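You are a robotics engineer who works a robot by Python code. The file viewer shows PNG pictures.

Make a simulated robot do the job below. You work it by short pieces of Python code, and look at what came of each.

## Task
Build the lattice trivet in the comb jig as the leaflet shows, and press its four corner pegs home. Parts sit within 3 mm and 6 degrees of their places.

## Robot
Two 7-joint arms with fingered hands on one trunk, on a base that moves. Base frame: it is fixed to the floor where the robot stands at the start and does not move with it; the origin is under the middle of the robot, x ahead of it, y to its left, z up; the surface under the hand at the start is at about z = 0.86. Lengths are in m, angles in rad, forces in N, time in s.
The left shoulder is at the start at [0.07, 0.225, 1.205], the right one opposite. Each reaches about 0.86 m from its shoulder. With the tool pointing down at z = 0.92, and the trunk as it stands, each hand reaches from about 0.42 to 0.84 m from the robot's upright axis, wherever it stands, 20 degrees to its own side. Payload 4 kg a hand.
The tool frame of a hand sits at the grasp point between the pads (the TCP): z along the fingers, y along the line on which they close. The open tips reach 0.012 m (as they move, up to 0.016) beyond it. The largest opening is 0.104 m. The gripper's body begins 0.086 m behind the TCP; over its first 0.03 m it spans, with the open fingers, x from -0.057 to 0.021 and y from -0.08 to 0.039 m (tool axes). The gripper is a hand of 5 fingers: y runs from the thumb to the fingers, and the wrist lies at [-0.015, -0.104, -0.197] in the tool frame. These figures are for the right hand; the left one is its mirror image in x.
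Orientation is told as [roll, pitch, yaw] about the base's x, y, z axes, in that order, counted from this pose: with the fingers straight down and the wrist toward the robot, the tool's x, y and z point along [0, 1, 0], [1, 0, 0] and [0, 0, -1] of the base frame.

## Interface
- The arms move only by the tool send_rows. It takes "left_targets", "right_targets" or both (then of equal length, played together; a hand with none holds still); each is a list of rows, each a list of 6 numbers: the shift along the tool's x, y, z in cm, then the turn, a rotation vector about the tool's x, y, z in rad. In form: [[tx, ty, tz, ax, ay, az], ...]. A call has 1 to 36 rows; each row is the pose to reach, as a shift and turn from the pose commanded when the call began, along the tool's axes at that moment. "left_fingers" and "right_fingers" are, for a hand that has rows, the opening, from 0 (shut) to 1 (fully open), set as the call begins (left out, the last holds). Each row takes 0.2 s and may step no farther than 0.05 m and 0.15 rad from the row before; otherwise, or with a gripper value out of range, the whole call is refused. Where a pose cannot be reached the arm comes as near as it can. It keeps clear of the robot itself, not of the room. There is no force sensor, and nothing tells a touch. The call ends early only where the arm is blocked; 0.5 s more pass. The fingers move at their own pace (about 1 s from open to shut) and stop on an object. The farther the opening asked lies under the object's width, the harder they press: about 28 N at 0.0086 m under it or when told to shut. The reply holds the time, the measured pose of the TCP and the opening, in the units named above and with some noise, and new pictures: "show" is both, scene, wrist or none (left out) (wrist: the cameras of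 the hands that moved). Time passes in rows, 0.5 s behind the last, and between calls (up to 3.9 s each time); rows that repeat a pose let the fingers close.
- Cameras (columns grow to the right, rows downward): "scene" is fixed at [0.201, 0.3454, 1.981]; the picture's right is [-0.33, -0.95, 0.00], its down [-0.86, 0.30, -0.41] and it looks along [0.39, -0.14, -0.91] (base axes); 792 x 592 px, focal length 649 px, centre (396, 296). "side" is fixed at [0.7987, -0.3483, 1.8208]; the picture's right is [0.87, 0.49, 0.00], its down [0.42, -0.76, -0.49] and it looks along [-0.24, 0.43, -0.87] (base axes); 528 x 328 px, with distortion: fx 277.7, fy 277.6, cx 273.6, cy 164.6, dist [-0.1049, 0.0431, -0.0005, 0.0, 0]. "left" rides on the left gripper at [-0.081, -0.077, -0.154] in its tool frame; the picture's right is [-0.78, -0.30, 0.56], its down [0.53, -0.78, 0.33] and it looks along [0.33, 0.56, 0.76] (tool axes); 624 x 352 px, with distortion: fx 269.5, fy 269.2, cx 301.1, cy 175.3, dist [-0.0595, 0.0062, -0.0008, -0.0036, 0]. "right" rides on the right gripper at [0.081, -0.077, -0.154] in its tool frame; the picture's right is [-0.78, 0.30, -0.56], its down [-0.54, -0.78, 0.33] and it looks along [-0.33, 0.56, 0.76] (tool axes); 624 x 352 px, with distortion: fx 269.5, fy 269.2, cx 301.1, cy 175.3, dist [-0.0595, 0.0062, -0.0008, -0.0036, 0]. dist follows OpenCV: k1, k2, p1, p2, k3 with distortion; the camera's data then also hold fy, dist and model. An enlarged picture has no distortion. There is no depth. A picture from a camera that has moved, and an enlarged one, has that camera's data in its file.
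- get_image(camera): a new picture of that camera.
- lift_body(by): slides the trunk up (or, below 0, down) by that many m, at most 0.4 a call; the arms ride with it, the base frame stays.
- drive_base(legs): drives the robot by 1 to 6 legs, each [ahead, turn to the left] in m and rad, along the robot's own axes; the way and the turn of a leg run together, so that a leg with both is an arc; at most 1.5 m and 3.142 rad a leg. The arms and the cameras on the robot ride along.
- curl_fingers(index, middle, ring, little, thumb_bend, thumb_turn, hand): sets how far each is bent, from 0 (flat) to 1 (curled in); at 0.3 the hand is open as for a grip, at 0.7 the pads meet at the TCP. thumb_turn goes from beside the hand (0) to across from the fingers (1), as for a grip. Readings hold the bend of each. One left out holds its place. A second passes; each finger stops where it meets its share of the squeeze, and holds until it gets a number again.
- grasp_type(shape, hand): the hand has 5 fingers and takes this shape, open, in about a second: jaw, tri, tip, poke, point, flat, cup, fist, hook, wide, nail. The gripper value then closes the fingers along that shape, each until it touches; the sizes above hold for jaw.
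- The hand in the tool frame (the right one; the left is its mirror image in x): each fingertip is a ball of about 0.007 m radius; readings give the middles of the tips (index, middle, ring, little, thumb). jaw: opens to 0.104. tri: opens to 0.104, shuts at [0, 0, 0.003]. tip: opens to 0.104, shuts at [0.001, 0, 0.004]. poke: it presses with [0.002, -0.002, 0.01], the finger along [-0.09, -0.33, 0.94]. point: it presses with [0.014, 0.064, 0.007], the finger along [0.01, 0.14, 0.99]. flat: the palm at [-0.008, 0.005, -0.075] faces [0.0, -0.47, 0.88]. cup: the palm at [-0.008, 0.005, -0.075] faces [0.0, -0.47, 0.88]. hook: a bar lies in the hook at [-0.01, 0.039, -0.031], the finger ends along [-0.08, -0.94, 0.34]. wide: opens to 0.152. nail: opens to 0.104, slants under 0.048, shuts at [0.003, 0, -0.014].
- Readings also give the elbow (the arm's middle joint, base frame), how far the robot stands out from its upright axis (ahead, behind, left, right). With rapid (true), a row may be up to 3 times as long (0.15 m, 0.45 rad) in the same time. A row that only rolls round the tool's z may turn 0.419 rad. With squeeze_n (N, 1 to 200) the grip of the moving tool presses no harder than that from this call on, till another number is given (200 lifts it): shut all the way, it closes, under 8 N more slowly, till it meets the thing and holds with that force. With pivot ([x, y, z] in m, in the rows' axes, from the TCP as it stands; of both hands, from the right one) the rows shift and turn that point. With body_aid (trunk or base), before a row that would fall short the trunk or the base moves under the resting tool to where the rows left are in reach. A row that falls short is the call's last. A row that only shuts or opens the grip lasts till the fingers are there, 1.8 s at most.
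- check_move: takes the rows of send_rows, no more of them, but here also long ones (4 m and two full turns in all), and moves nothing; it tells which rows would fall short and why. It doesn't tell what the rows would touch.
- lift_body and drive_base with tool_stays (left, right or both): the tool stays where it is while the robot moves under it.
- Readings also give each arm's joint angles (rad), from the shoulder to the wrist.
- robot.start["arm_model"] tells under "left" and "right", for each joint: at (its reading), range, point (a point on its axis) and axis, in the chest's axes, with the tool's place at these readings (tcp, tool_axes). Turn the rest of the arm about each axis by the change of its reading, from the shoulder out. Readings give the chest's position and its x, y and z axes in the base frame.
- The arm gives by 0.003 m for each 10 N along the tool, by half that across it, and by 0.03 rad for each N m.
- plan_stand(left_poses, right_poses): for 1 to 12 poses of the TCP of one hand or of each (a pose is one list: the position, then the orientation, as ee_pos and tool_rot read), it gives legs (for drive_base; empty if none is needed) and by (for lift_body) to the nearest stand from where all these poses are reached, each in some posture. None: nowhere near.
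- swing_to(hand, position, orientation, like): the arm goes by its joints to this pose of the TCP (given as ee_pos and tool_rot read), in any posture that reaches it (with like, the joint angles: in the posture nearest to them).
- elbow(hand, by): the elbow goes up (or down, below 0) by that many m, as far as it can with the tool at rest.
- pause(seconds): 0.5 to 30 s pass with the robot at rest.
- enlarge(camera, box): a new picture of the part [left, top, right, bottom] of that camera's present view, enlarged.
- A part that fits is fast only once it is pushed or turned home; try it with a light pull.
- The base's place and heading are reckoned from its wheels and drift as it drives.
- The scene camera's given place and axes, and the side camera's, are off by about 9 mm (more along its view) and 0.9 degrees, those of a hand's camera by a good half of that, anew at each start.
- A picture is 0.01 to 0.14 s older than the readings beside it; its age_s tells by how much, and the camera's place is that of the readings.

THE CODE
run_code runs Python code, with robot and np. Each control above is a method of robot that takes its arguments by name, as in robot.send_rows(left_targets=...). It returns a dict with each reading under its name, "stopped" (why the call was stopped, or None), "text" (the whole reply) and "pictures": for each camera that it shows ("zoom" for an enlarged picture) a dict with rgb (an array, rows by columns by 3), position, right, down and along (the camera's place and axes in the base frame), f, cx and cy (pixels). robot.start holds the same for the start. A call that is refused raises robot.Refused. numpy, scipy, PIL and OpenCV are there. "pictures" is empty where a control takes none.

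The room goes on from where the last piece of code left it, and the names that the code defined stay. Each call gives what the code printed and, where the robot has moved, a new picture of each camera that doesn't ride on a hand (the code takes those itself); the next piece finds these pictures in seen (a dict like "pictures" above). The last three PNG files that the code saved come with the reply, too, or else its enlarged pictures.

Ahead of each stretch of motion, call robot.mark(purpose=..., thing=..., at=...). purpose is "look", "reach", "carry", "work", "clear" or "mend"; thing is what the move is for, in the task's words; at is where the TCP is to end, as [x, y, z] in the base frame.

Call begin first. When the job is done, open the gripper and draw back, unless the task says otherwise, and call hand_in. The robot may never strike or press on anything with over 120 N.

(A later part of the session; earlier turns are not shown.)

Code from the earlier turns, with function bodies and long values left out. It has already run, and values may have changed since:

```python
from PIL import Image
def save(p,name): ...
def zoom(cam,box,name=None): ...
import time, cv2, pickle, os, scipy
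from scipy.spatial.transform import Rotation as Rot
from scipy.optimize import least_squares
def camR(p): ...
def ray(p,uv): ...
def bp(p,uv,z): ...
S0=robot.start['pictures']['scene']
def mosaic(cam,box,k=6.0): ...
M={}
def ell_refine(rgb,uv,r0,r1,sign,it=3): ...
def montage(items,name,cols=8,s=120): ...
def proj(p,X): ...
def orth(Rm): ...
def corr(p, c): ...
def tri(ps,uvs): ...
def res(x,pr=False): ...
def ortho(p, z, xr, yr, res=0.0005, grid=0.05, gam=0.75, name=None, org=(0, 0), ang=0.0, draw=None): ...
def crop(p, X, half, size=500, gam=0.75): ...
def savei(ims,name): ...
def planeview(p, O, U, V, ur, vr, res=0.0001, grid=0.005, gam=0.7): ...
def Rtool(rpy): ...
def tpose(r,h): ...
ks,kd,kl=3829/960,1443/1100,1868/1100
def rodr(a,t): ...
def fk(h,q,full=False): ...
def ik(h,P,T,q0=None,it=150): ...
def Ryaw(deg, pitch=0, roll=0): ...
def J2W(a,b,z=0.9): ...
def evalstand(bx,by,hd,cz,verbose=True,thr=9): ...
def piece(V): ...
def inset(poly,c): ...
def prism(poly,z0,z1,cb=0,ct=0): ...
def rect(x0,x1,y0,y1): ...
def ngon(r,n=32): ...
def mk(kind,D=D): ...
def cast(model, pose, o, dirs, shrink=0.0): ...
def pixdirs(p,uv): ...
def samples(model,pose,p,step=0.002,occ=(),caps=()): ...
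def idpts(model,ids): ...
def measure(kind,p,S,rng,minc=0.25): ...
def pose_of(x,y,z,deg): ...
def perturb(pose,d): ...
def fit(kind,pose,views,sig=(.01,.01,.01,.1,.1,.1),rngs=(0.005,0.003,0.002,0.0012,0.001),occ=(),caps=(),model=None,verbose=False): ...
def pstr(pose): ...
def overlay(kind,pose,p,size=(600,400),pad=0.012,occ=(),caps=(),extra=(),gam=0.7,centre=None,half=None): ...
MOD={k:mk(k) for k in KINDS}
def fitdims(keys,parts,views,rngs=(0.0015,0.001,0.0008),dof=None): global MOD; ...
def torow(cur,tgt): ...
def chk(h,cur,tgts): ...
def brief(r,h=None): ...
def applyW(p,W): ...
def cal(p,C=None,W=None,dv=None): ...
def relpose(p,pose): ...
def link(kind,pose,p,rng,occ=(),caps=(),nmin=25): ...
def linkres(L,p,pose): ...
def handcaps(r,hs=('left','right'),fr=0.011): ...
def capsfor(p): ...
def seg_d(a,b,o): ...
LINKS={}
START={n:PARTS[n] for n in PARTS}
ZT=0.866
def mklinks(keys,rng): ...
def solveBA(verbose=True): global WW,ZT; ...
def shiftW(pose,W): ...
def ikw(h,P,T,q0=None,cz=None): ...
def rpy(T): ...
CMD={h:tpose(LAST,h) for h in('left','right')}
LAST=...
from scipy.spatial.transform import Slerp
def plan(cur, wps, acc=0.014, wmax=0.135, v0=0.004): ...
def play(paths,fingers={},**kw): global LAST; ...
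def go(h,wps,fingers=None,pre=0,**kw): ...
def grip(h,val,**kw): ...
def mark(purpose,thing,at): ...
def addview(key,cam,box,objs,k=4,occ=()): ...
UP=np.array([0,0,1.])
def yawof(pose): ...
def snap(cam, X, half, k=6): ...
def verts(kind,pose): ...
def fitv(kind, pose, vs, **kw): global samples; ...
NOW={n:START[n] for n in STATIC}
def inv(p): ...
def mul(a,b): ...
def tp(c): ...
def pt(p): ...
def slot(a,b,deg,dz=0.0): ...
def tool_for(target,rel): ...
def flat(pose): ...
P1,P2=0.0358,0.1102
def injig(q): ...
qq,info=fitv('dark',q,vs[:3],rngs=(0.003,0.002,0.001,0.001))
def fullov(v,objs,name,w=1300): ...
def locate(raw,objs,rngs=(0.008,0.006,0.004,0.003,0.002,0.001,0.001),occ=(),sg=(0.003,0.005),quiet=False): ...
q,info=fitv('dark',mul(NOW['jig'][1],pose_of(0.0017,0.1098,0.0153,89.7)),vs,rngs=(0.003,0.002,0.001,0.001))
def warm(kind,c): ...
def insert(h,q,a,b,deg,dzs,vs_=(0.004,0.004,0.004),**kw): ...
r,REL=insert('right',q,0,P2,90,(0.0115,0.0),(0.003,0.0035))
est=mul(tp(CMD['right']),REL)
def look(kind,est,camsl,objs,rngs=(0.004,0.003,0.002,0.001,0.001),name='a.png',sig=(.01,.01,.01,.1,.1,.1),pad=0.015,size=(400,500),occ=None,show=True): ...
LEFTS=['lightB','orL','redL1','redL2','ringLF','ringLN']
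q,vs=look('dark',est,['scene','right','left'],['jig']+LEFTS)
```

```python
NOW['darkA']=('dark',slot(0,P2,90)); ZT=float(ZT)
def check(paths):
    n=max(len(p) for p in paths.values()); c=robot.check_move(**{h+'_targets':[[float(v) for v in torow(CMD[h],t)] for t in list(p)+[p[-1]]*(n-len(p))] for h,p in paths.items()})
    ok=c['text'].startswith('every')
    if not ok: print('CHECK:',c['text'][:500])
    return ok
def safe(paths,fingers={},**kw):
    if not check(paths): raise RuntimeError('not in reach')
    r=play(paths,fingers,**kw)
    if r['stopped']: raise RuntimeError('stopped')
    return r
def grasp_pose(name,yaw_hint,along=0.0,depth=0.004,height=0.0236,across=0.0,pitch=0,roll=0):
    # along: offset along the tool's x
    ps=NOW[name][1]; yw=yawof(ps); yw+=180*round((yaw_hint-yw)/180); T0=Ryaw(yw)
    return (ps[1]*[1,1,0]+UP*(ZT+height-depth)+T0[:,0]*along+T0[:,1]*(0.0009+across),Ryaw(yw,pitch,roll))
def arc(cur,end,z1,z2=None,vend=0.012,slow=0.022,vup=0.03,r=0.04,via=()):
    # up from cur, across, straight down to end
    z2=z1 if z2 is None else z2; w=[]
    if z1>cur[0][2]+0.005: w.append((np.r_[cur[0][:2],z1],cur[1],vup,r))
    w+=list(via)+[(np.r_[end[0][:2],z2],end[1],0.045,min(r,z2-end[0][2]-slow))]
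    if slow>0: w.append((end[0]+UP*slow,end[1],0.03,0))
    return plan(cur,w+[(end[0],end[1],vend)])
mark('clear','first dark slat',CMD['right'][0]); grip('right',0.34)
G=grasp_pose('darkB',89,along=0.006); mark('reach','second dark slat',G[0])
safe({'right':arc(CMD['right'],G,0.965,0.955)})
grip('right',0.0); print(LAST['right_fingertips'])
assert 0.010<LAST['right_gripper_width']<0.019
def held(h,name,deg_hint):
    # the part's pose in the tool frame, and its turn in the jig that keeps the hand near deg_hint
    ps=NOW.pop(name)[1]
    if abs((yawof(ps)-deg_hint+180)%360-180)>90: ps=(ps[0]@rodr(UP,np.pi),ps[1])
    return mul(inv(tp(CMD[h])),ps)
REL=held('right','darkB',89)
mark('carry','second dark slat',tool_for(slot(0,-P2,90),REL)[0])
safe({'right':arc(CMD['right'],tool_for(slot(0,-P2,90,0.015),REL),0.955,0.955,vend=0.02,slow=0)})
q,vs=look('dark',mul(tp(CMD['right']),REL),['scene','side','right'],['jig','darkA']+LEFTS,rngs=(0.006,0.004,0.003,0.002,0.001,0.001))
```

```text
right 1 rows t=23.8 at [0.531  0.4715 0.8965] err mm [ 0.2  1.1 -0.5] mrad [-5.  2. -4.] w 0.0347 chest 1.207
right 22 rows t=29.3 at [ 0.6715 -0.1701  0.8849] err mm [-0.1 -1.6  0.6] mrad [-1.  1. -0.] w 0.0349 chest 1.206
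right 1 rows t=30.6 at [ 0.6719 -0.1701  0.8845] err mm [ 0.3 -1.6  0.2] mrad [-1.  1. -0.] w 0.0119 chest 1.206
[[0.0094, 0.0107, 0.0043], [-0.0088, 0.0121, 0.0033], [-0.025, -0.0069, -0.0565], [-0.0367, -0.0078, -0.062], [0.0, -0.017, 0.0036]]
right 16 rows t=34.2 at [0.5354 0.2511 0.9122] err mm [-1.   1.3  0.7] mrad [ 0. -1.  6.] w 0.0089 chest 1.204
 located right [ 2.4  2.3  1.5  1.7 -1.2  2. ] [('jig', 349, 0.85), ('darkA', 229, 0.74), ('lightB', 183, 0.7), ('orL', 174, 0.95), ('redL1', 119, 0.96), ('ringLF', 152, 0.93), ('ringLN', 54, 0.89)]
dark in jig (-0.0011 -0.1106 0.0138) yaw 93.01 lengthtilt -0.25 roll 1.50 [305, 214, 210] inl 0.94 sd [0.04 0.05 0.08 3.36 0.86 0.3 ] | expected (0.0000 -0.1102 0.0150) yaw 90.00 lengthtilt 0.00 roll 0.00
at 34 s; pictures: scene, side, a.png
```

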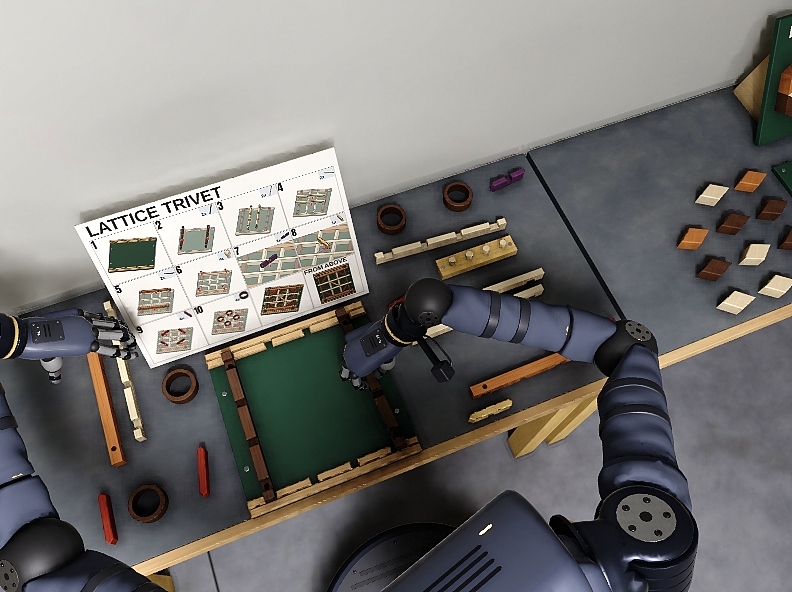

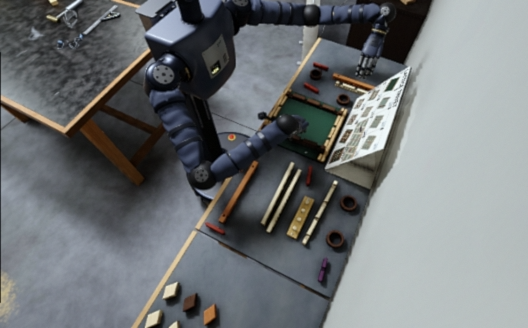

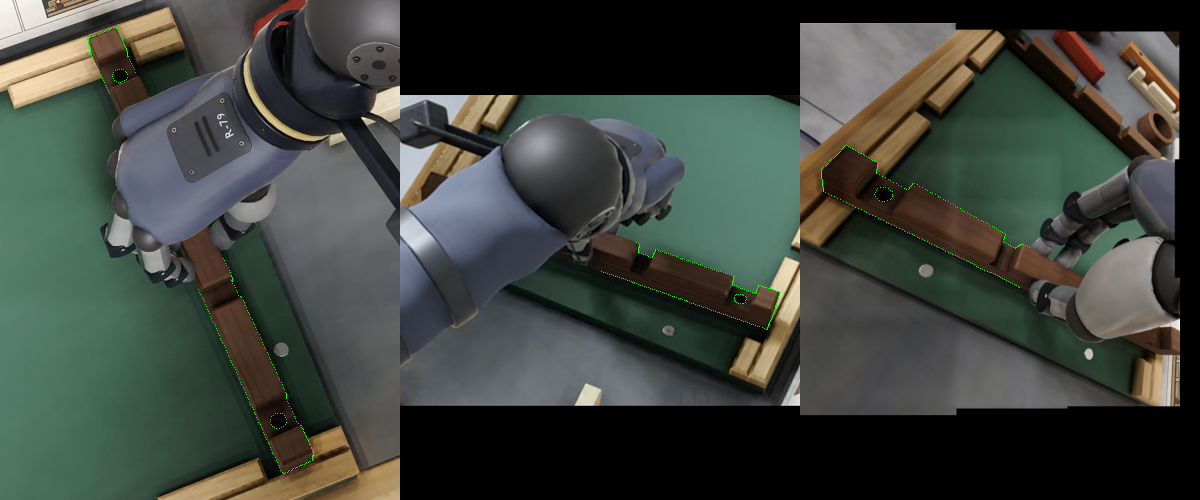

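```python
brief(LAST,'right')
q2,vs=look('dark',q,['scene','side','right'],['jig','darkA']+LEFTS)
print(vs[2]['position'],robot.get_image(camera='right')['pictures']['right']['position'])
```

```text
t 34.2 stopped None base [0.0818, 0.2713, 0.006] chest z 1.2039
right [0.5354, 0.2511, 0.9122] [-0.001, 0.0, 1.618] w 0.0089 tri q [1.016, 0.578, -1.157, 1.813, 1.466, -1.192, -0.546] elbow [0.4014, -0.1193, 1.0594]
  tips [[0.0102, 0.0113, 0.0054], [-0.0094, 0.012, 0.0038], [-0.0247, -0.0052, -0.0652], [-0.0368, -0.0052, -0.0705], [-0.0009, -0.0161, 0.0033]] bend [0.66, 0.66, 1.0, 1.0, 0.64, 1.0]
 located right [ 2.3  2.1  1.4  1.2 -0.8  1.7] [('jig', 353, 0.86), ('darkA', 238, 0.72), ('lightB', 183, 0.7), ('orL', 174, 0.95), ('redL1', 119, 0.98), ('ringLF', 153, 0.93), ('ringLN', 54, 0.98)]
dark in jig (-0.0011 -0.1106 0.0138) yaw 93.01 lengthtilt -0.21 roll 1.49 [305, 214, 210] inl 0.94 sd [0.04 0.05 0.08 3.39 0.89 0.3 ] | expected (-0.0011 -0.1106 0.0138) yaw 93.01 lengthtilt -0.25 roll 1.50
[0.4606 0.1739 1.059 ] [0.4567 0.1697 1.0658]
at 34 s; pictures: a.png
```

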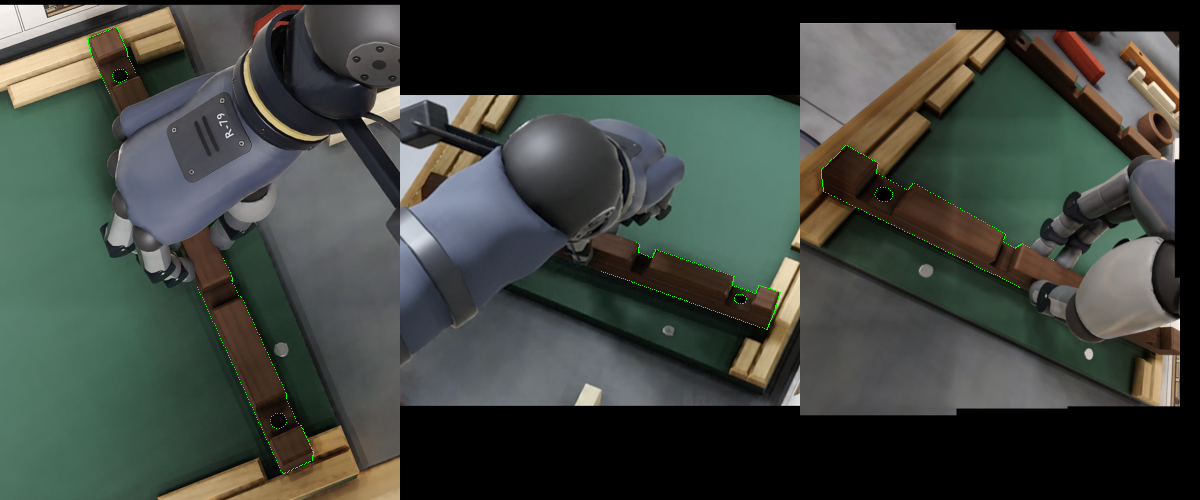

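```python
r,REL=insert('right',q2,0,-P2,90,(0.012,0.0),(0.002,0.0035))
q,vs=look('dark',mul(tp(CMD['right']),REL),['scene','side','right'],['jig','darkA']+LEFTS)
```

```text
right 6 rows t=35.9 at [0.5379 0.2494 0.8984] err mm [ 0.2 -0.6  0.7] mrad [ 0. -0.  2.] w 0.0085 chest 1.204
 located right [ 2.   0.6  1.2  0.9 -1.9  0.4] [('jig', 313, 0.57), ('darkA', 206, 0.73), ('lightB', 199, 0.68), ('orL', 178, 0.97), ('redL1', 86, 0.97), ('ringLF', 214, 0.93)]
dark in jig (0.0000 -0.1105 0.0006) yaw 90.01 lengthtilt 0.33 roll -0.74 [264, 186, 199] inl 0.93 sd [0.05 0.05 0.08 3.61 0.89 0.33] | expected (0.0000 -0.1102 0.0000) yaw 90.00 lengthtilt 0.00 roll 0.00
at 36 s; pictures: scene, side, a.png
```

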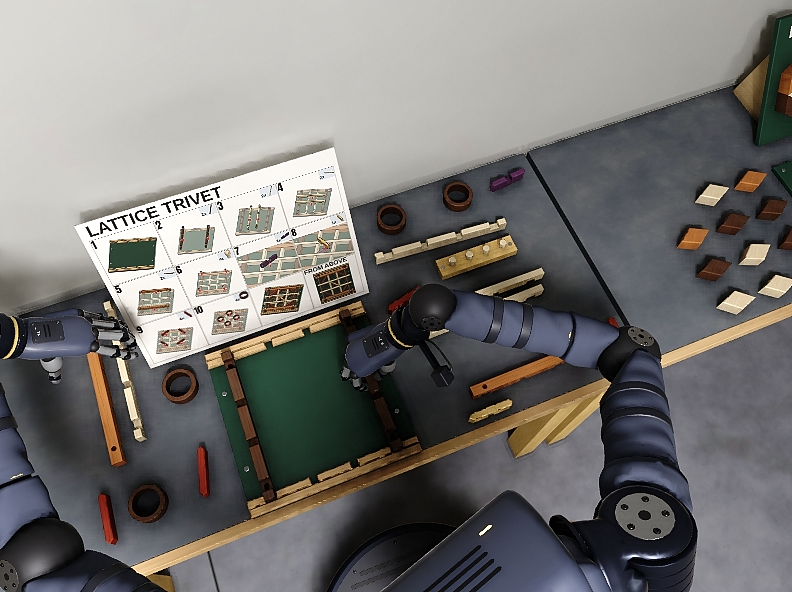

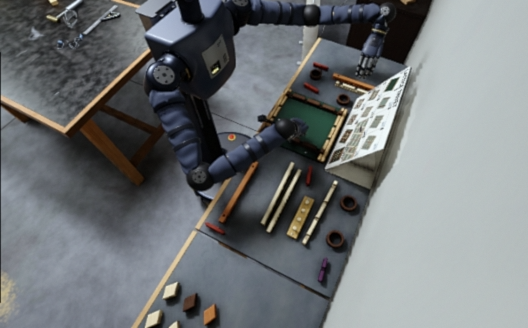

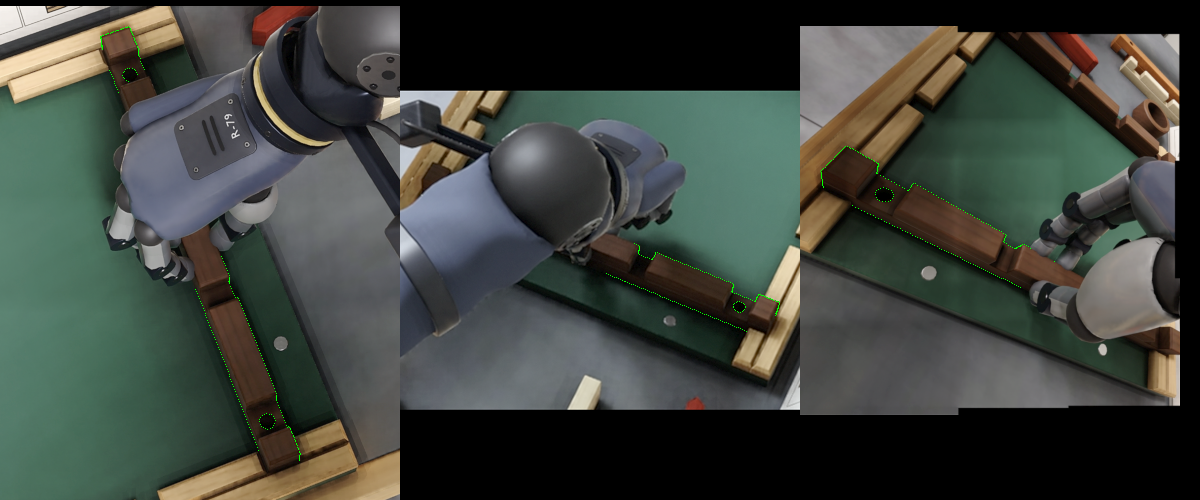

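```python
NOW['darkB']=('dark',slot(0,-P2,90))
mark('clear','second dark slat',CMD['right'][0]); grip('right',0.29)
G=grasp_pose('lightA',0); mark('reach','first light slat (notches up)',G[0])
safe({'right':arc(CMD['right'],G,0.965,0.955,via=[(np.array([0.64,0.10,0.97]),Ryaw(35),0.045,0.06)])})
grip('right',0.0); print(LAST['right_fingertips'])
tips=np.array(LAST['right_fingertips']); gap=(tips[0,1]+tips[1,1])/2-tips[4,1]-0.014; print('gap',gap)
assert 0.005<gap<0.013
REL=held('right','lightA',0)
Hv=tool_for(slot(0,-P1,90,0.015),REL); mark('carry','first light slat (notches up)',tool_for(slot(0,-P1,90),REL)[0])
path=arc(CMD['right'],Hv,0.965,0.96,vend=0.02,slow=0,via=[(np.array([0.60,0.10,0.968]),Ryaw(35),0.045,0.08)])
def clearance(kind,rel,path):
    # least distance of the carried part from the leaflet's stand
    V=np.vstack([q['V'] for q in MOD[kind]['P']]); V=np.vstack([V,V*[1,0.5,1],V*[1,0,1]]); best=9
    for c in path:
        ps=injig(mul(tp(c),rel)); W=V@ps[0].T+ps[1]; h=W[:,2]+0.012
        d1=((0.160+0.59*h)-W[:,0])*0.86; d2=np.maximum(-0.175-W[:,1],W[:,1]-0.25); best=min(best,np.maximum(d1,d2).min())
    return best
print('leaflet clearance',clearance('light',REL,path)); assert clearance('light',REL,path)>0.02
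safe({'right':path})
q,vs=look('light',mul(tp(CMD['right']),REL),['scene','side','right'],['jig','darkA']+LEFTS,rngs=(0.006,0.004,0.003,0.002,0.001,0.001))
```

```text
right 1 rows t=37.4 at [0.538  0.2493 0.8989] err mm [ 0.3 -0.7  1.2] mrad [ 2. -0.  3.] w 0.0305 chest 1.204
right 19 rows t=41.6 at [0.7678 0.0269 0.884 ] err mm [-0.6  0.2 -0.3] mrad [-1.  1.  5.] w 0.0305 chest 1.204
right 1 rows t=43.3 at [0.7677 0.0266 0.884 ] err mm [-0.7 -0.1 -0.3] mrad [-1.  1.  5.] w 0.0074 chest 1.204
[[0.0083, 0.0107, 0.0046], [-0.0091, 0.0101, 0.0041], [-0.0254, -0.0064, -0.0605], [-0.0358, -0.0081, -0.0663], [0.0001, -0.0106, 0.0014]]
gap 0.0069999999999999975
leaflet clearance 0.020757118184002415
right 19 rows t=47.7 at [0.5384 0.3239 0.9122] err mm [-0.9 -0.5  1.2] mrad [2. 4. 1.] w 0.0063 chest 1.204
 located right [ 2.6 -0.2  0.5 -0.7  2.1  2.1] [('jig', 202, 0.93), ('darkA', 227, 0.79), ('lightB', 174, 0.72), ('orL', 187, 0.91), ('redL1', 143, 1.0), ('redL2', 30, 1.0), ('ringLF', 70, 1.0), ('ringLN', 145, 0.94)]
light in jig (0.0008 -0.0377 0.0143) yaw 89.96 lengthtilt 0.59 roll 2.75 [384, 195, 190] inl 0.95 sd [0.05 0.05 0.09 3.28 0.93 0.3 ] | expected (0.0000 -0.0358 0.0150) yaw 90.00 lengthtilt 0.00 roll 0.00
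at 48 s; pictures: scene, side, a.png
```

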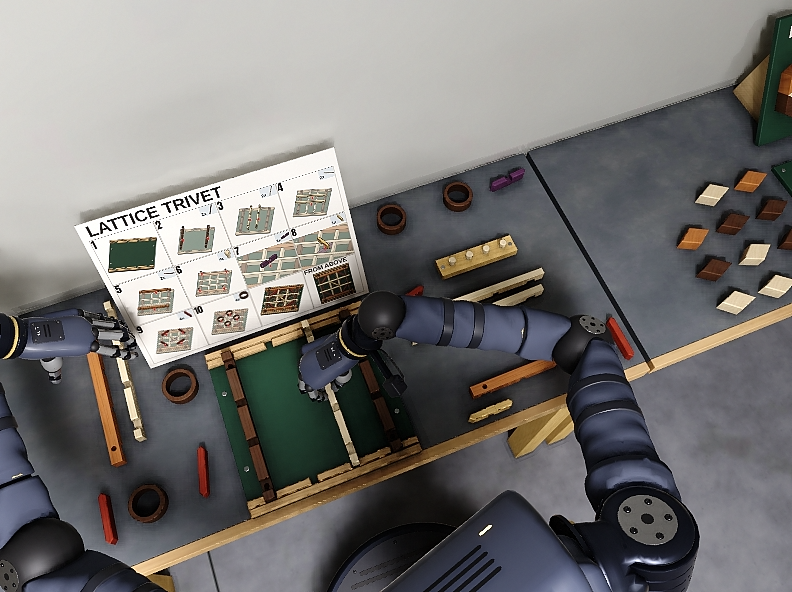

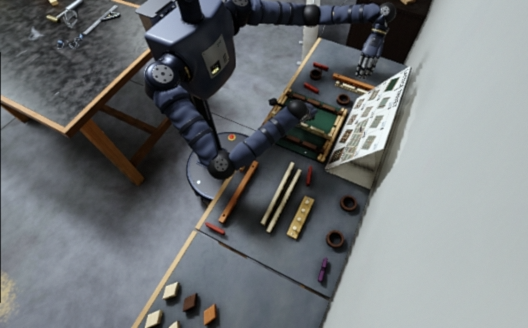

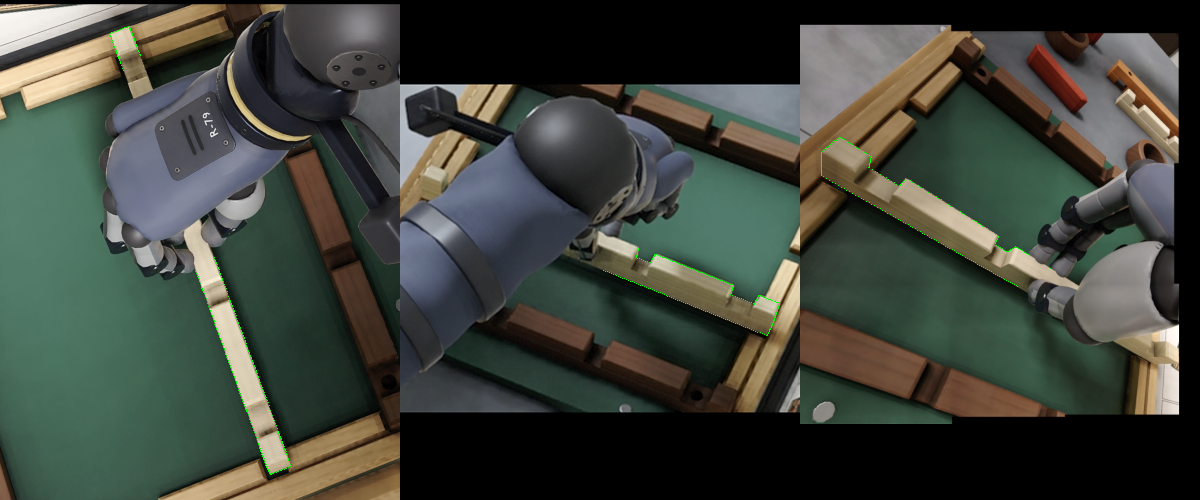

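```python
r,REL=insert('right',q,0,-P1,90,(0.012,0.0),(0.002,0.0035))
q,vs=look('light',mul(tp(CMD['right']),REL),['scene','side','left'],['jig','darkA']+LEFTS)
# the right hand's outline from the left camera, for the left hand's room beside the leaflet
v=vs[2]; P,T=CMD['right']; fullov(v,[NOW[n] for n in ['jig']+LEFTS],'b.png',w=900)
ims=[planeview(vs[1],P,T[:,1],-T[:,2],(-0.08,0.08),(-0.03,0.13),res=0.0003,grid=0.02,gam=0.5)]
lv=cal(M['l2']); kk=lv['rgb'].shape[1]/1300
print('leaflet corner',injig((np.eye(3),tri([lv,cal(M['s0'])],[np.array((385,676))*kk,np.array((152,342))*ks])))[1], injig((np.eye(3),bp(lv,np.array((384,678))*kk,ZT)))[1],injig((np.eye(3),bp(lv,np.array((236,762))*kk,ZT)))[1],injig(NOW['lightB'][1])[1])
```

```text
right 6 rows t=49.3 at [0.5373 0.3243 0.899 ] err mm [-1.  -1.   2.3] mrad [-3. -6.  3.] w 0.0063 chest 1.204
 located left [ 0.1 -2.6  0.  -1.7 -1.7  1.5] [('jig', 387, 0.93), ('darkA', 409, 0.89), ('lightB', 171, 0.98), ('orL', 266, 1.0), ('redL1', 142, 1.0), ('redL2', 83, 1.0), ('ringLF', 271, 0.99), ('ringLN', 271, 0.99)]
light in jig (0.0003 -0.0354 0.0010) yaw 90.03 lengthtilt 1.52 roll 0.81 [351, 107, 161] inl 0.76 sd [0.07 0.06 0.13 3.87 1.43 0.32] | expected (0.0000 -0.0358 0.0000) yaw 90.00 lengthtilt 0.00 roll 0.00
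leaflet corner [ 0.1666  0.2454 -0.0104] [ 0.1681  0.2454 -0.0118] [ 0.2569  0.2459 -0.0118] [ 0.1784  0.2874 -0.0114]
at 49 s; pictures: scene, side, a.png, b.png
```

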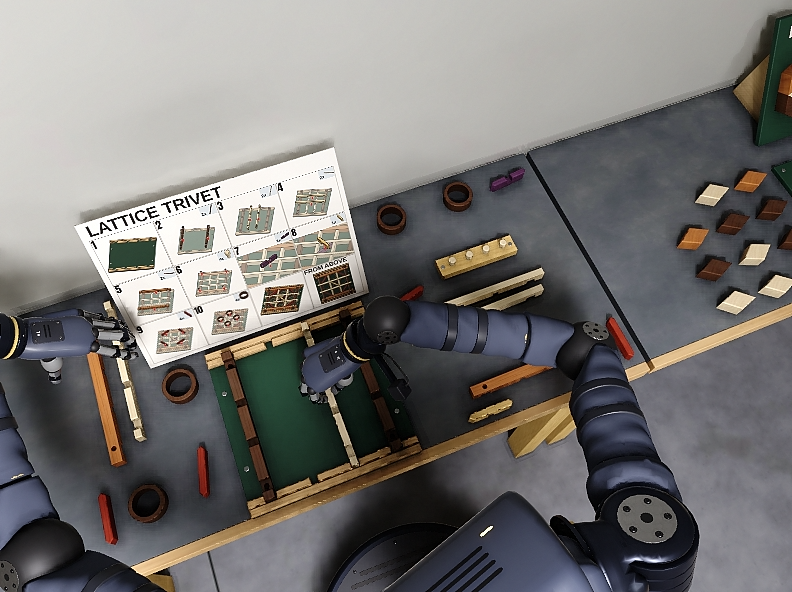

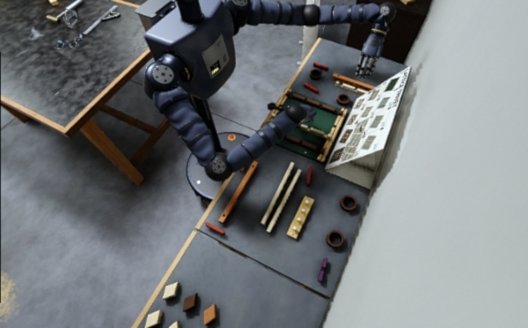

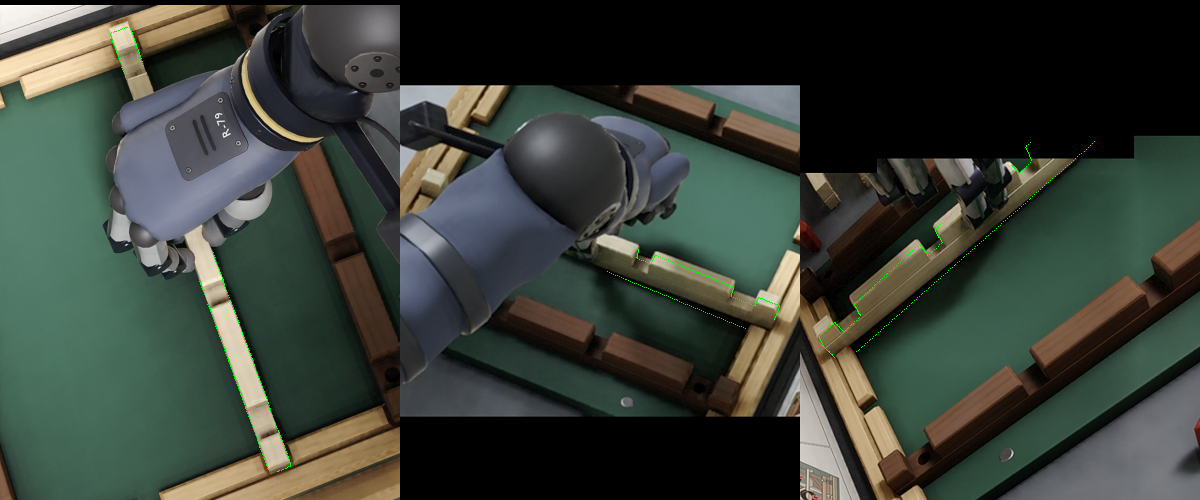

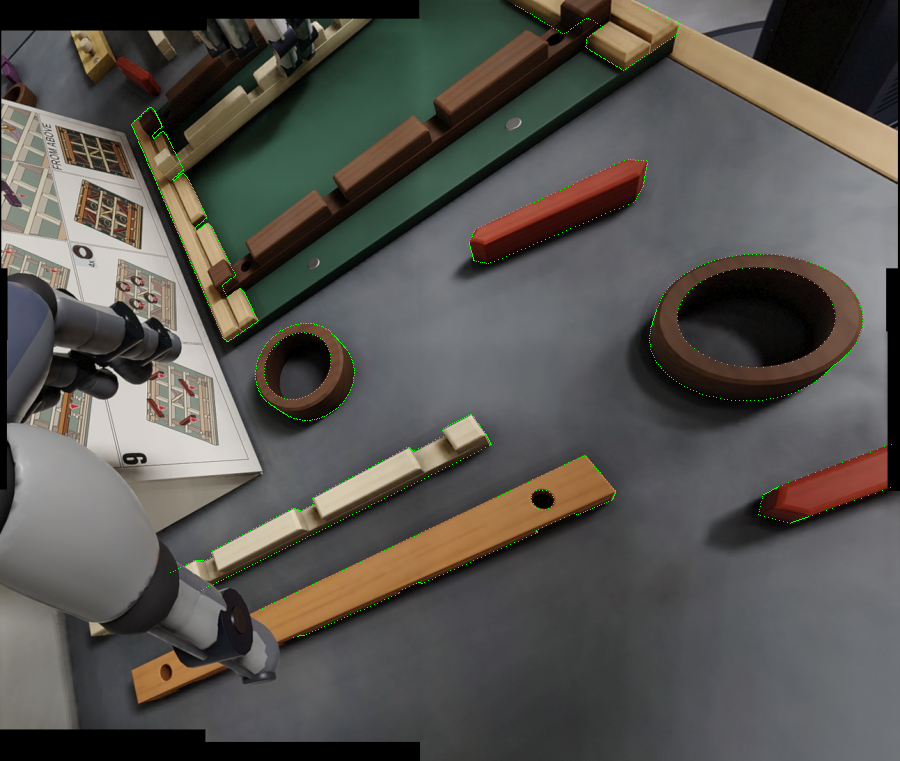

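```python
q,vs=look('light',slot(0,-P1,90,0.005),['scene','side','left','right'],['jig','darkA']+LEFTS,rngs=(0.006,0.004,0.003,0.002,0.001,0.001),size=(300,450))
for s in(-1,1): print('end',s,injig(q)[0]@np.array([0,s*0.135,0])+injig(q)[1])
J=lambda a,b,z:slot(a,b,0,z)[1]
savei([[crop(vs[0],J(0.13,-P1,0.01),0.022,400),crop(vs[1],J(0.13,-P1,0.01),0.022,400),crop(vs[2],J(0.13,-P1,0.01),0.022,400)],[crop(vs[0],J(-0.13,-P1,0.01),0.022,400),crop(vs[1],J(-0.13,-P1,0.01),0.022,400),crop(vs[3],J(-0.13,-P1,0.01),0.022,400)]],'b.png')
```

```text
located left [ 0.1 -2.5  0.  -1.4 -1.8  1.3] [('jig', 387, 0.93), ('darkA', 408, 0.89), ('lightB', 171, 0.93), ('orL', 266, 1.0), ('redL1', 142, 1.0), ('redL2', 83, 1.0), ('ringLF', 271, 0.99), ('ringLN', 271, 1.0)]
 located right [ 1.2  1.1  0.4 -1.   0.7  0.4] [('jig', 184, 0.91), ('darkA', 226, 0.78), ('lightB', 166, 0.72), ('orL', 185, 0.94), ('redL1', 143, 1.0), ('redL2', 36, 1.0), ('ringLF', 62, 0.95), ('ringLN', 160, 0.96)]
light in jig (0.0010 -0.0354 0.0034) yaw 90.10 lengthtilt -1.59 roll 0.86 [371, 144, 236, 117] inl 0.89 sd [0.04 0.05 0.06 3.5  0.69 0.28] | expected (0.0000 -0.0358 0.0050) yaw 90.00 lengthtilt 0.00 roll 0.00
end -1 [ 0.1359 -0.0351  0.0071]
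end 1 [-0.134  -0.0356 -0.0004]
at 49 s; pictures: a.png, b.png
```

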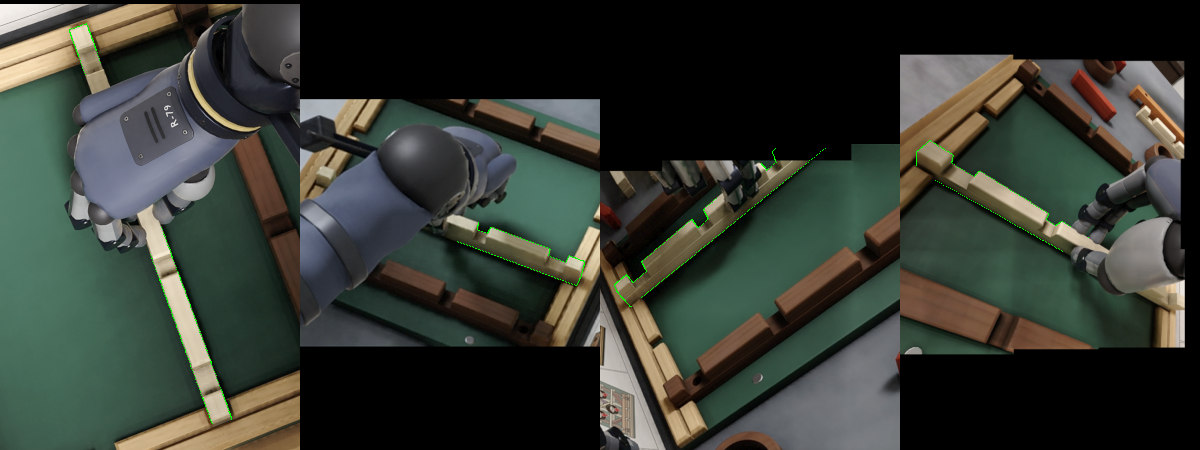

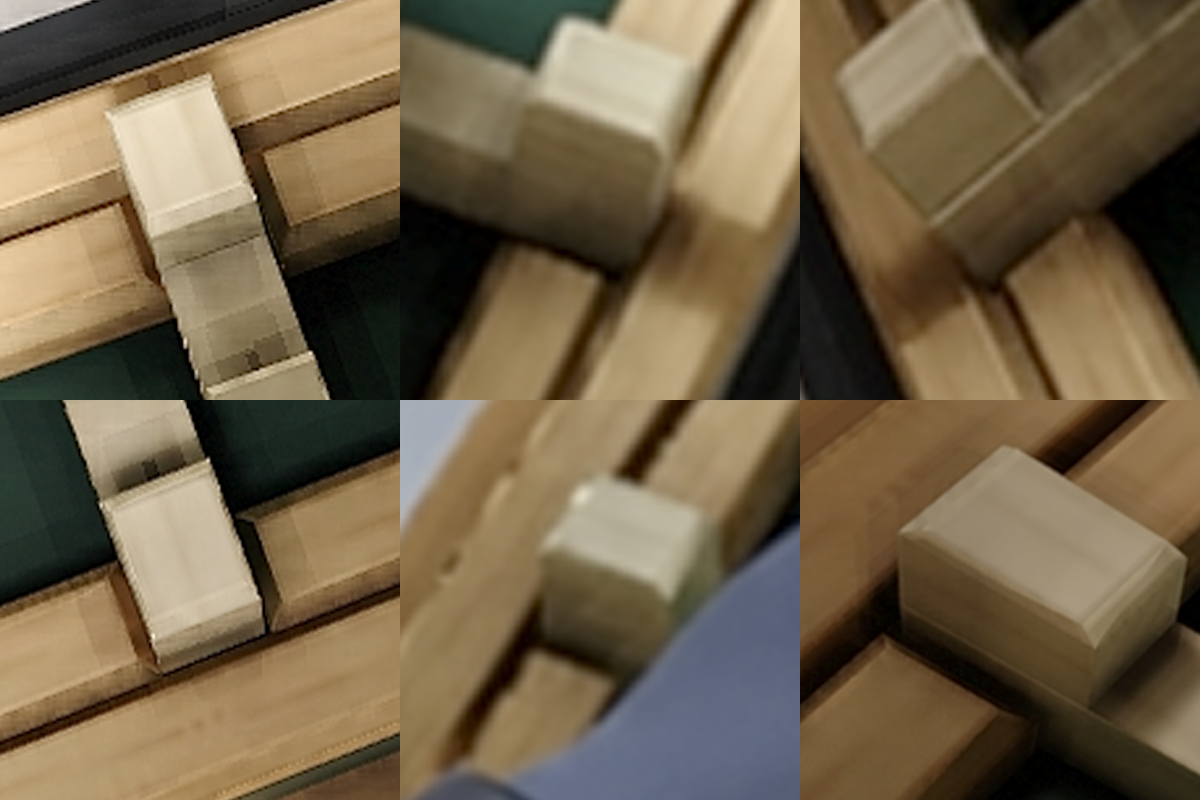

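```python
rel=mul(inv(tp(CMD['right'])),q); a=tool_for(slot(-0.0003,-P1+0.0002,90,0.001),rel)
c=CMD['right']; play({'right':[(c[0]-NOW['jig'][1][0][:,0]*0.0013+UP*0.001,c[1]),((c[0]+a[0])/2-NOW['jig'][1][0][:,0]*0.0006,Slerp([0,1],Rot.from_matrix([c[1],a[1]]))(0.5).as_matrix()),a]})
q,vs=look('light',slot(0,-P1,90,0.001),['scene','side','left','right'],['jig','darkA']+LEFTS,rngs=(0.006,0.004,0.003,0.002,0.001,0.001),size=(300,450))
def ends(q): print('ends',[((injig(q)[0]@np.array([0,s*0.135,0])+injig(q)[1])*1000).round(1) for s in(-1,1)])
ends(q)
```

```text
right 3 rows t=50.3 at [0.5371 0.3251 0.8984] err mm [-0.4  0.3  4. ] mrad [ 0. -4.  4.] w 0.0063 chest 1.204
 located left [ 0.1 -2.5 -0.  -1.5 -1.7  1.3] [('jig', 381, 0.92), ('darkA', 408, 0.87), ('lightB', 170, 0.86), ('orL', 266, 1.0), ('redL1', 142, 0.99), ('redL2', 83, 1.0), ('ringLF', 271, 0.97), ('ringLN', 271, 0.99)]
 located right [ 0.6  0.1  1.6  0.5  0.7 -0. ] [('darkA', 235, 0.74), ('lightB', 160, 0.73), ('orL', 186, 0.98), ('redL1', 143, 0.99), ('redL2', 42, 0.98), ('ringLF', 46, 1.0), ('ringLN', 188, 0.98)]
light in jig (0.0007 -0.0355 0.0031) yaw 90.01 lengthtilt -1.47 roll 0.85 [364, 132, 235, 118] inl 0.89 sd [0.05 0.05 0.06 3.55 0.71 0.28] | expected (0.0000 -0.0358 0.0010) yaw 90.00 lengthtilt 0.00 roll 0.00
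ends [array([135.7, -35.5,   6.6]), array([-134.2,  -35.6,   -0.4])]
at 50 s; pictures: scene, side, a.png
```

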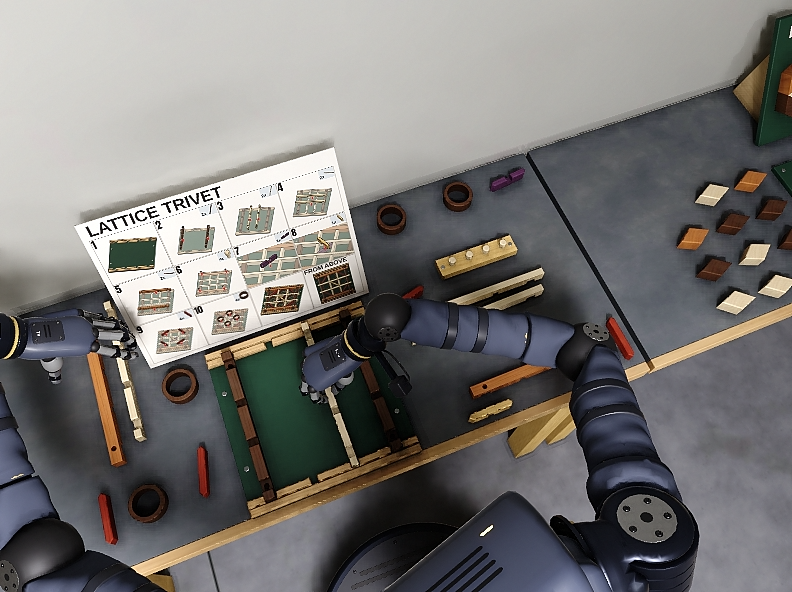

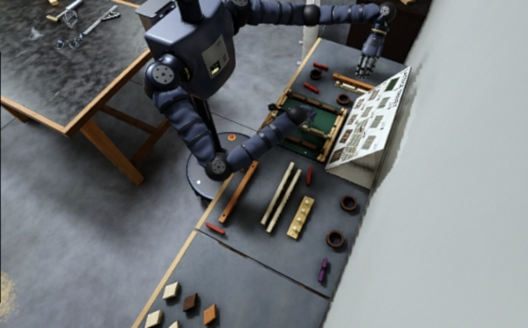

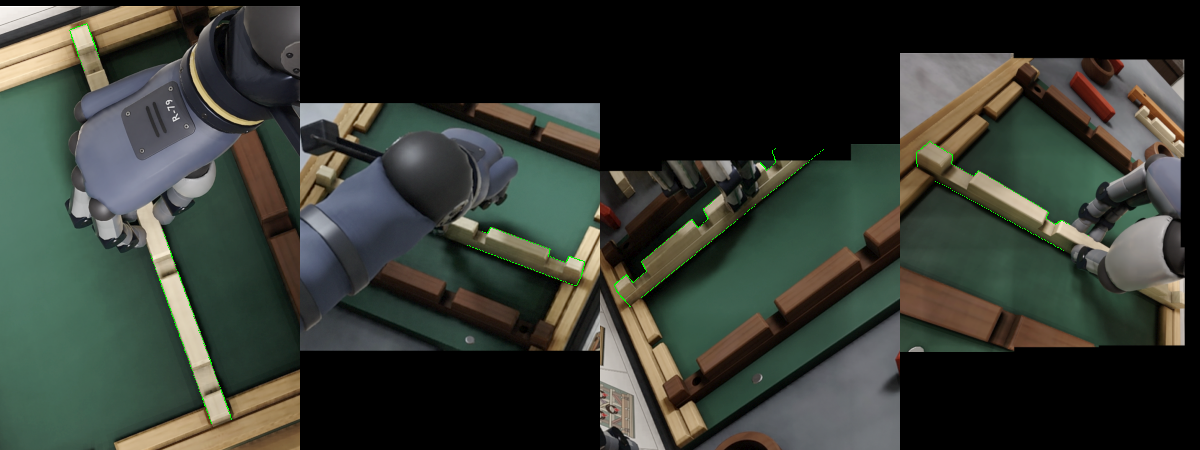

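```python
mark('mend','first light slat (notches up)',CMD['right'][0])
c=CMD['right']; ax=NOW['jig'][1][0][:,0]
play({'right':[(c[0]+UP*0.004-ax*0.0005,c[1]),(c[0]+UP*0.0042-ax*0.002,c[1]),(c[0]+UP*0.0025-ax*0.002,c[1]),(c[0]+UP*0.0005-ax*0.0016,c[1])]})
q,vs=look('light',slot(0,-P1,90,0.001),['scene','side','left','right'],['jig','darkA']+LEFTS,rngs=(0.006,0.004,0.003,0.002,0.001,0.001),size=(300,450)); ends(q)
```

```text
right 4 rows t=51.3 at [0.5359 0.3243 0.8958] err mm [-0.  -0.4  0.9] mrad [-2.  0.  2.] w 0.0063 chest 1.205
 located left [-0.7 -2.3 -0.9  0.2 -1.  -0.6] [('jig', 386, 0.95), ('darkA', 406, 0.88), ('lightB', 171, 0.98), ('orL', 269, 1.0), ('redL1', 142, 1.0), ('redL2', 67, 1.0), ('ringLF', 271, 0.99), ('ringLN', 270, 0.98)]
 located right [ 1.6  0.5  0.6  1.5  0.2 -1.2] [('jig', 213, 0.56), ('darkA', 222, 0.74), ('lightB', 157, 0.73), ('orL', 184, 0.96), ('redL1', 143, 0.9), ('redL2', 40, 0.97), ('ringLF', 41, 0.95), ('ringLN', 181, 0.96)]
light in jig (-0.0002 -0.0356 0.0001) yaw 89.99 lengthtilt -0.10 roll 0.40 [350, 103, 177, 112] inl 0.91 sd [0.05 0.06 0.06 3.77 0.77 0.3 ] | expected (0.0000 -0.0358 0.0010) yaw 90.00 lengthtilt 0.00 roll 0.00
ends [array([134.8, -35.6,   0.3]), array([-135.2,  -35.6,   -0.1])]
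at 51 s; pictures: scene, side, a.png
```

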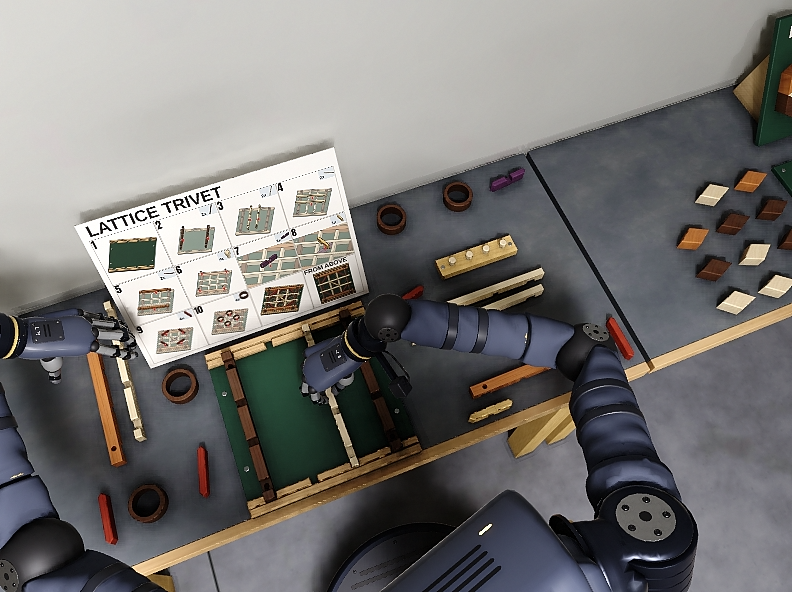

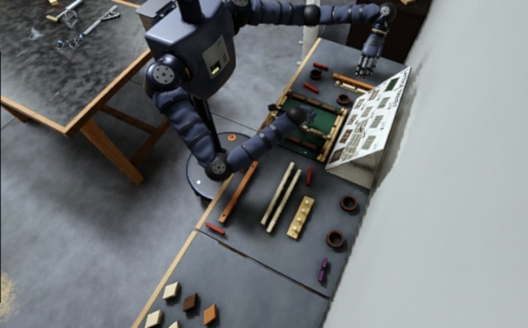

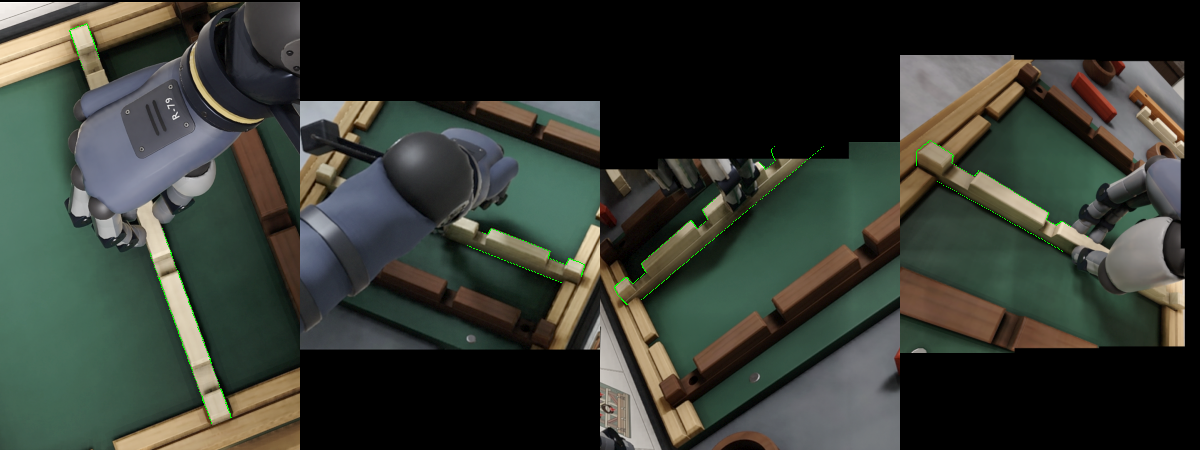

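```python
NOW['lightA']=('light',slot(0,-P1,90))
mark('clear','first light slat (notches up)',CMD['right'][0]); grip('right',0.21)
G=grasp_pose('lightB',-87,along=-0.010); mark('reach','second light slat (notches up)',G[0])
LAST=robot.grasp_type(shape='tri',hand='left')
GR=grasp_pose('crossF',2,depth=0.003)
pr_=arc(CMD['right'],(GR[0]+UP*0.035,GR[1]),0.96,0.955,vend=0.02,slow=0)
pl_=plan(CMD['left'],[(G[0]+UP*0.06,G[1],0.012,0.03),(G[0]+UP*0.02,G[1],0.015,0),(G[0],G[1],0.009)])
print(len(pr_),len(pl_))
safe({'right':pr_,'left':pl_},{'left':0.23}); print(LAST['left_fingertips'])
grip('left',0.0,squeeze_n=20); print(LAST['left_fingertips'])
def gap(h): t=np.array(LAST[h+'_fingertips']); return (t[0,1]+t[1,1])/2-t[4,1]-0.014
print('gap',gap('left'))
ps=NOW['lightB'][1]; del NOW['lightB']
q,vs=look('light',ps,['scene','left'],['jig','darkA']+LEFTS,size=(600,600)); print(pstr(q),'| before',pstr(ps)); NOW['lightB']=('light',q)
```

```text
right 1 rows t=52.8 at [0.5347 0.3243 0.8958] err mm [-1.2 -0.4  0.9] mrad [-2.  0.  2.] w 0.0217 chest 1.205
17 12
right 17 rows t=58.4 at [0.6354 0.0022 0.922 ] err mm [ 1.2 -1.5  1.7] mrad [-4.  5.  3.] w 0.0217 chest 1.205
left 17 rows t=58.4 at [0.6955 0.6522 0.8852] err mm [ 1.2 -0.3  0.9] mrad [4. 0. 2.] w 0.0242 chest 1.205
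[[-0.0087, 0.019, 0.0043], [0.0079, 0.0181, 0.0042], [0.0246, -0.0075, -0.0547], [0.0352, -0.0076, -0.0619], [-0.0003, -0.0202, 0.0025]]
left 1 rows t=59.9 at [0.6957 0.6521 0.8848] err mm [ 1.4 -0.4  0.5] mrad [4. 0. 2.] w 0.0075 chest 1.205
[[-0.0088, 0.0102, 0.0041], [0.0093, 0.0095, 0.0042], [0.0251, -0.0071, -0.0597], [0.0366, -0.0077, -0.0655], [0.0001, -0.0124, 0.0024]]
gap 0.008249999999999999
 located left [-0.2 -1.3 -0.7  2.5 -0.7 -0.2] [('jig', 224, 0.99), ('darkA', 167, 0.86), ('orL', 331, 0.99), ('redL1', 42, 1.0), ('ringLF', 272, 0.99), ('ringLN', 40, 1.0)]
light in jig (0.1786 0.2905 -0.0102) yaw 92.37 lengthtilt 0.20 roll -13.36 [341, 117] inl 0.88 sd [0.07 0.07 0.17 4.23 1.74 0.39] | expected (0.1784 0.2874 -0.0114) yaw 90.33 lengthtilt 0.00 roll 0.00
(0.7043 0.6570 0.8662) yaw 94.75 lengthtilt 0.20 roll -13.36 | before (0.7042 0.6539 0.8651) yaw 92.70 lengthtilt 0.00 roll 0.00
at 60 s; pictures: scene, side, a.png
```

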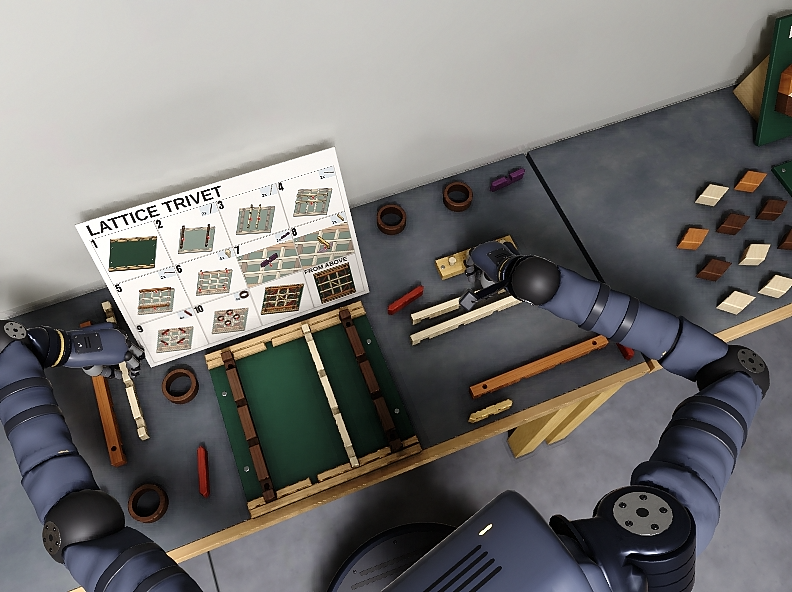

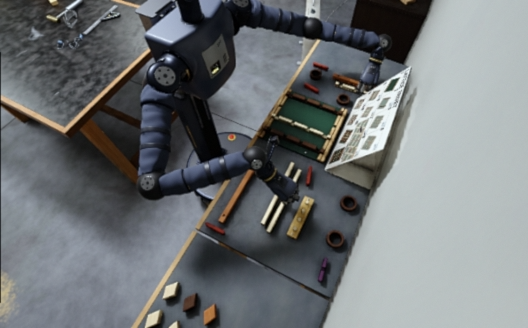

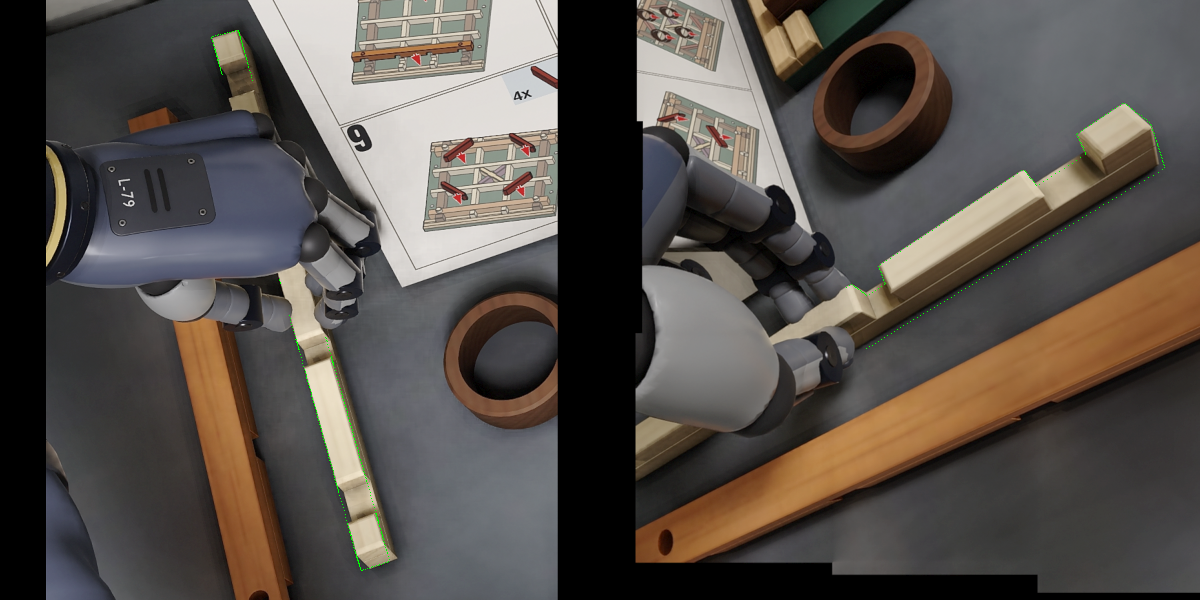

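```python
def bestfit(kind,starts,vs,occ=(),sig=(.01,.01,.01,.05,.05,.1),rngs=(0.004,0.003,0.002,0.001,0.001)):
    out=[]
    for s_ in starts:
        q,info=fitv(kind,s_,vs,rngs=rngs,sig=sig,occ=occ); out.append((info['inl']*sum(info['n']),q,info))
    out.sort(key=lambda o:-o[0]); return out[0][1],out[0][2]
occ=[(MOD['orange'],NOW['orL'][1])]
q,info=bestfit('light',[perturb(ps,np.r_[0,dy,0,0,0,np.radians(2)]) for dy in(-0.003,-0.0015,0,0.0015)],vs,occ=occ); print(pstr(q),info['n'],info['inl'])
savei([overlay('light',q,v,(600,600),caps=capsfor(v)) for v in vs],'a.png')
a=cv2.cvtColor(S0['rgb'],cv2.COLOR_RGB2GRAY).astype(np.float32); b=cv2.cvtColor(robot.get_image(camera='scene')['pictures']['scene']['rgb'],cv2.COLOR_RGB2GRAY).astype(np.float32)
for box in((90,200,200,290),(250,150,350,240),(150,300,260,360),(370,180,480,240)):
    l,t,r_,bt=box; print(box,cv2.phaseCorrelate(a[t:bt,l:r_].copy(),b[t:bt,l:r_].copy(),cv2.createHanningWindow((r_-l,bt-t),cv2.CV_32F)))
```

```text
(0.7045 0.6539 0.8650) yaw 94.77 lengthtilt 0.09 roll -5.35 [237, 126] 0.953168044077135
(90, 200, 200, 290) ((0.4650088892623927, -0.9505913310322711), 0.9758193538807056)
(250, 150, 350, 240) ((0.3777580494272996, -0.43292130164239495), 0.879197561899821)
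(150, 300, 260, 360) ((0.05370718489232473, -0.7430419507452051), 0.8696027583546109)
(370, 180, 480, 240) ((0.031365901292836895, 0.04098862431622052), 0.8445687815878127)
at 60 s; pictures: a.png
```

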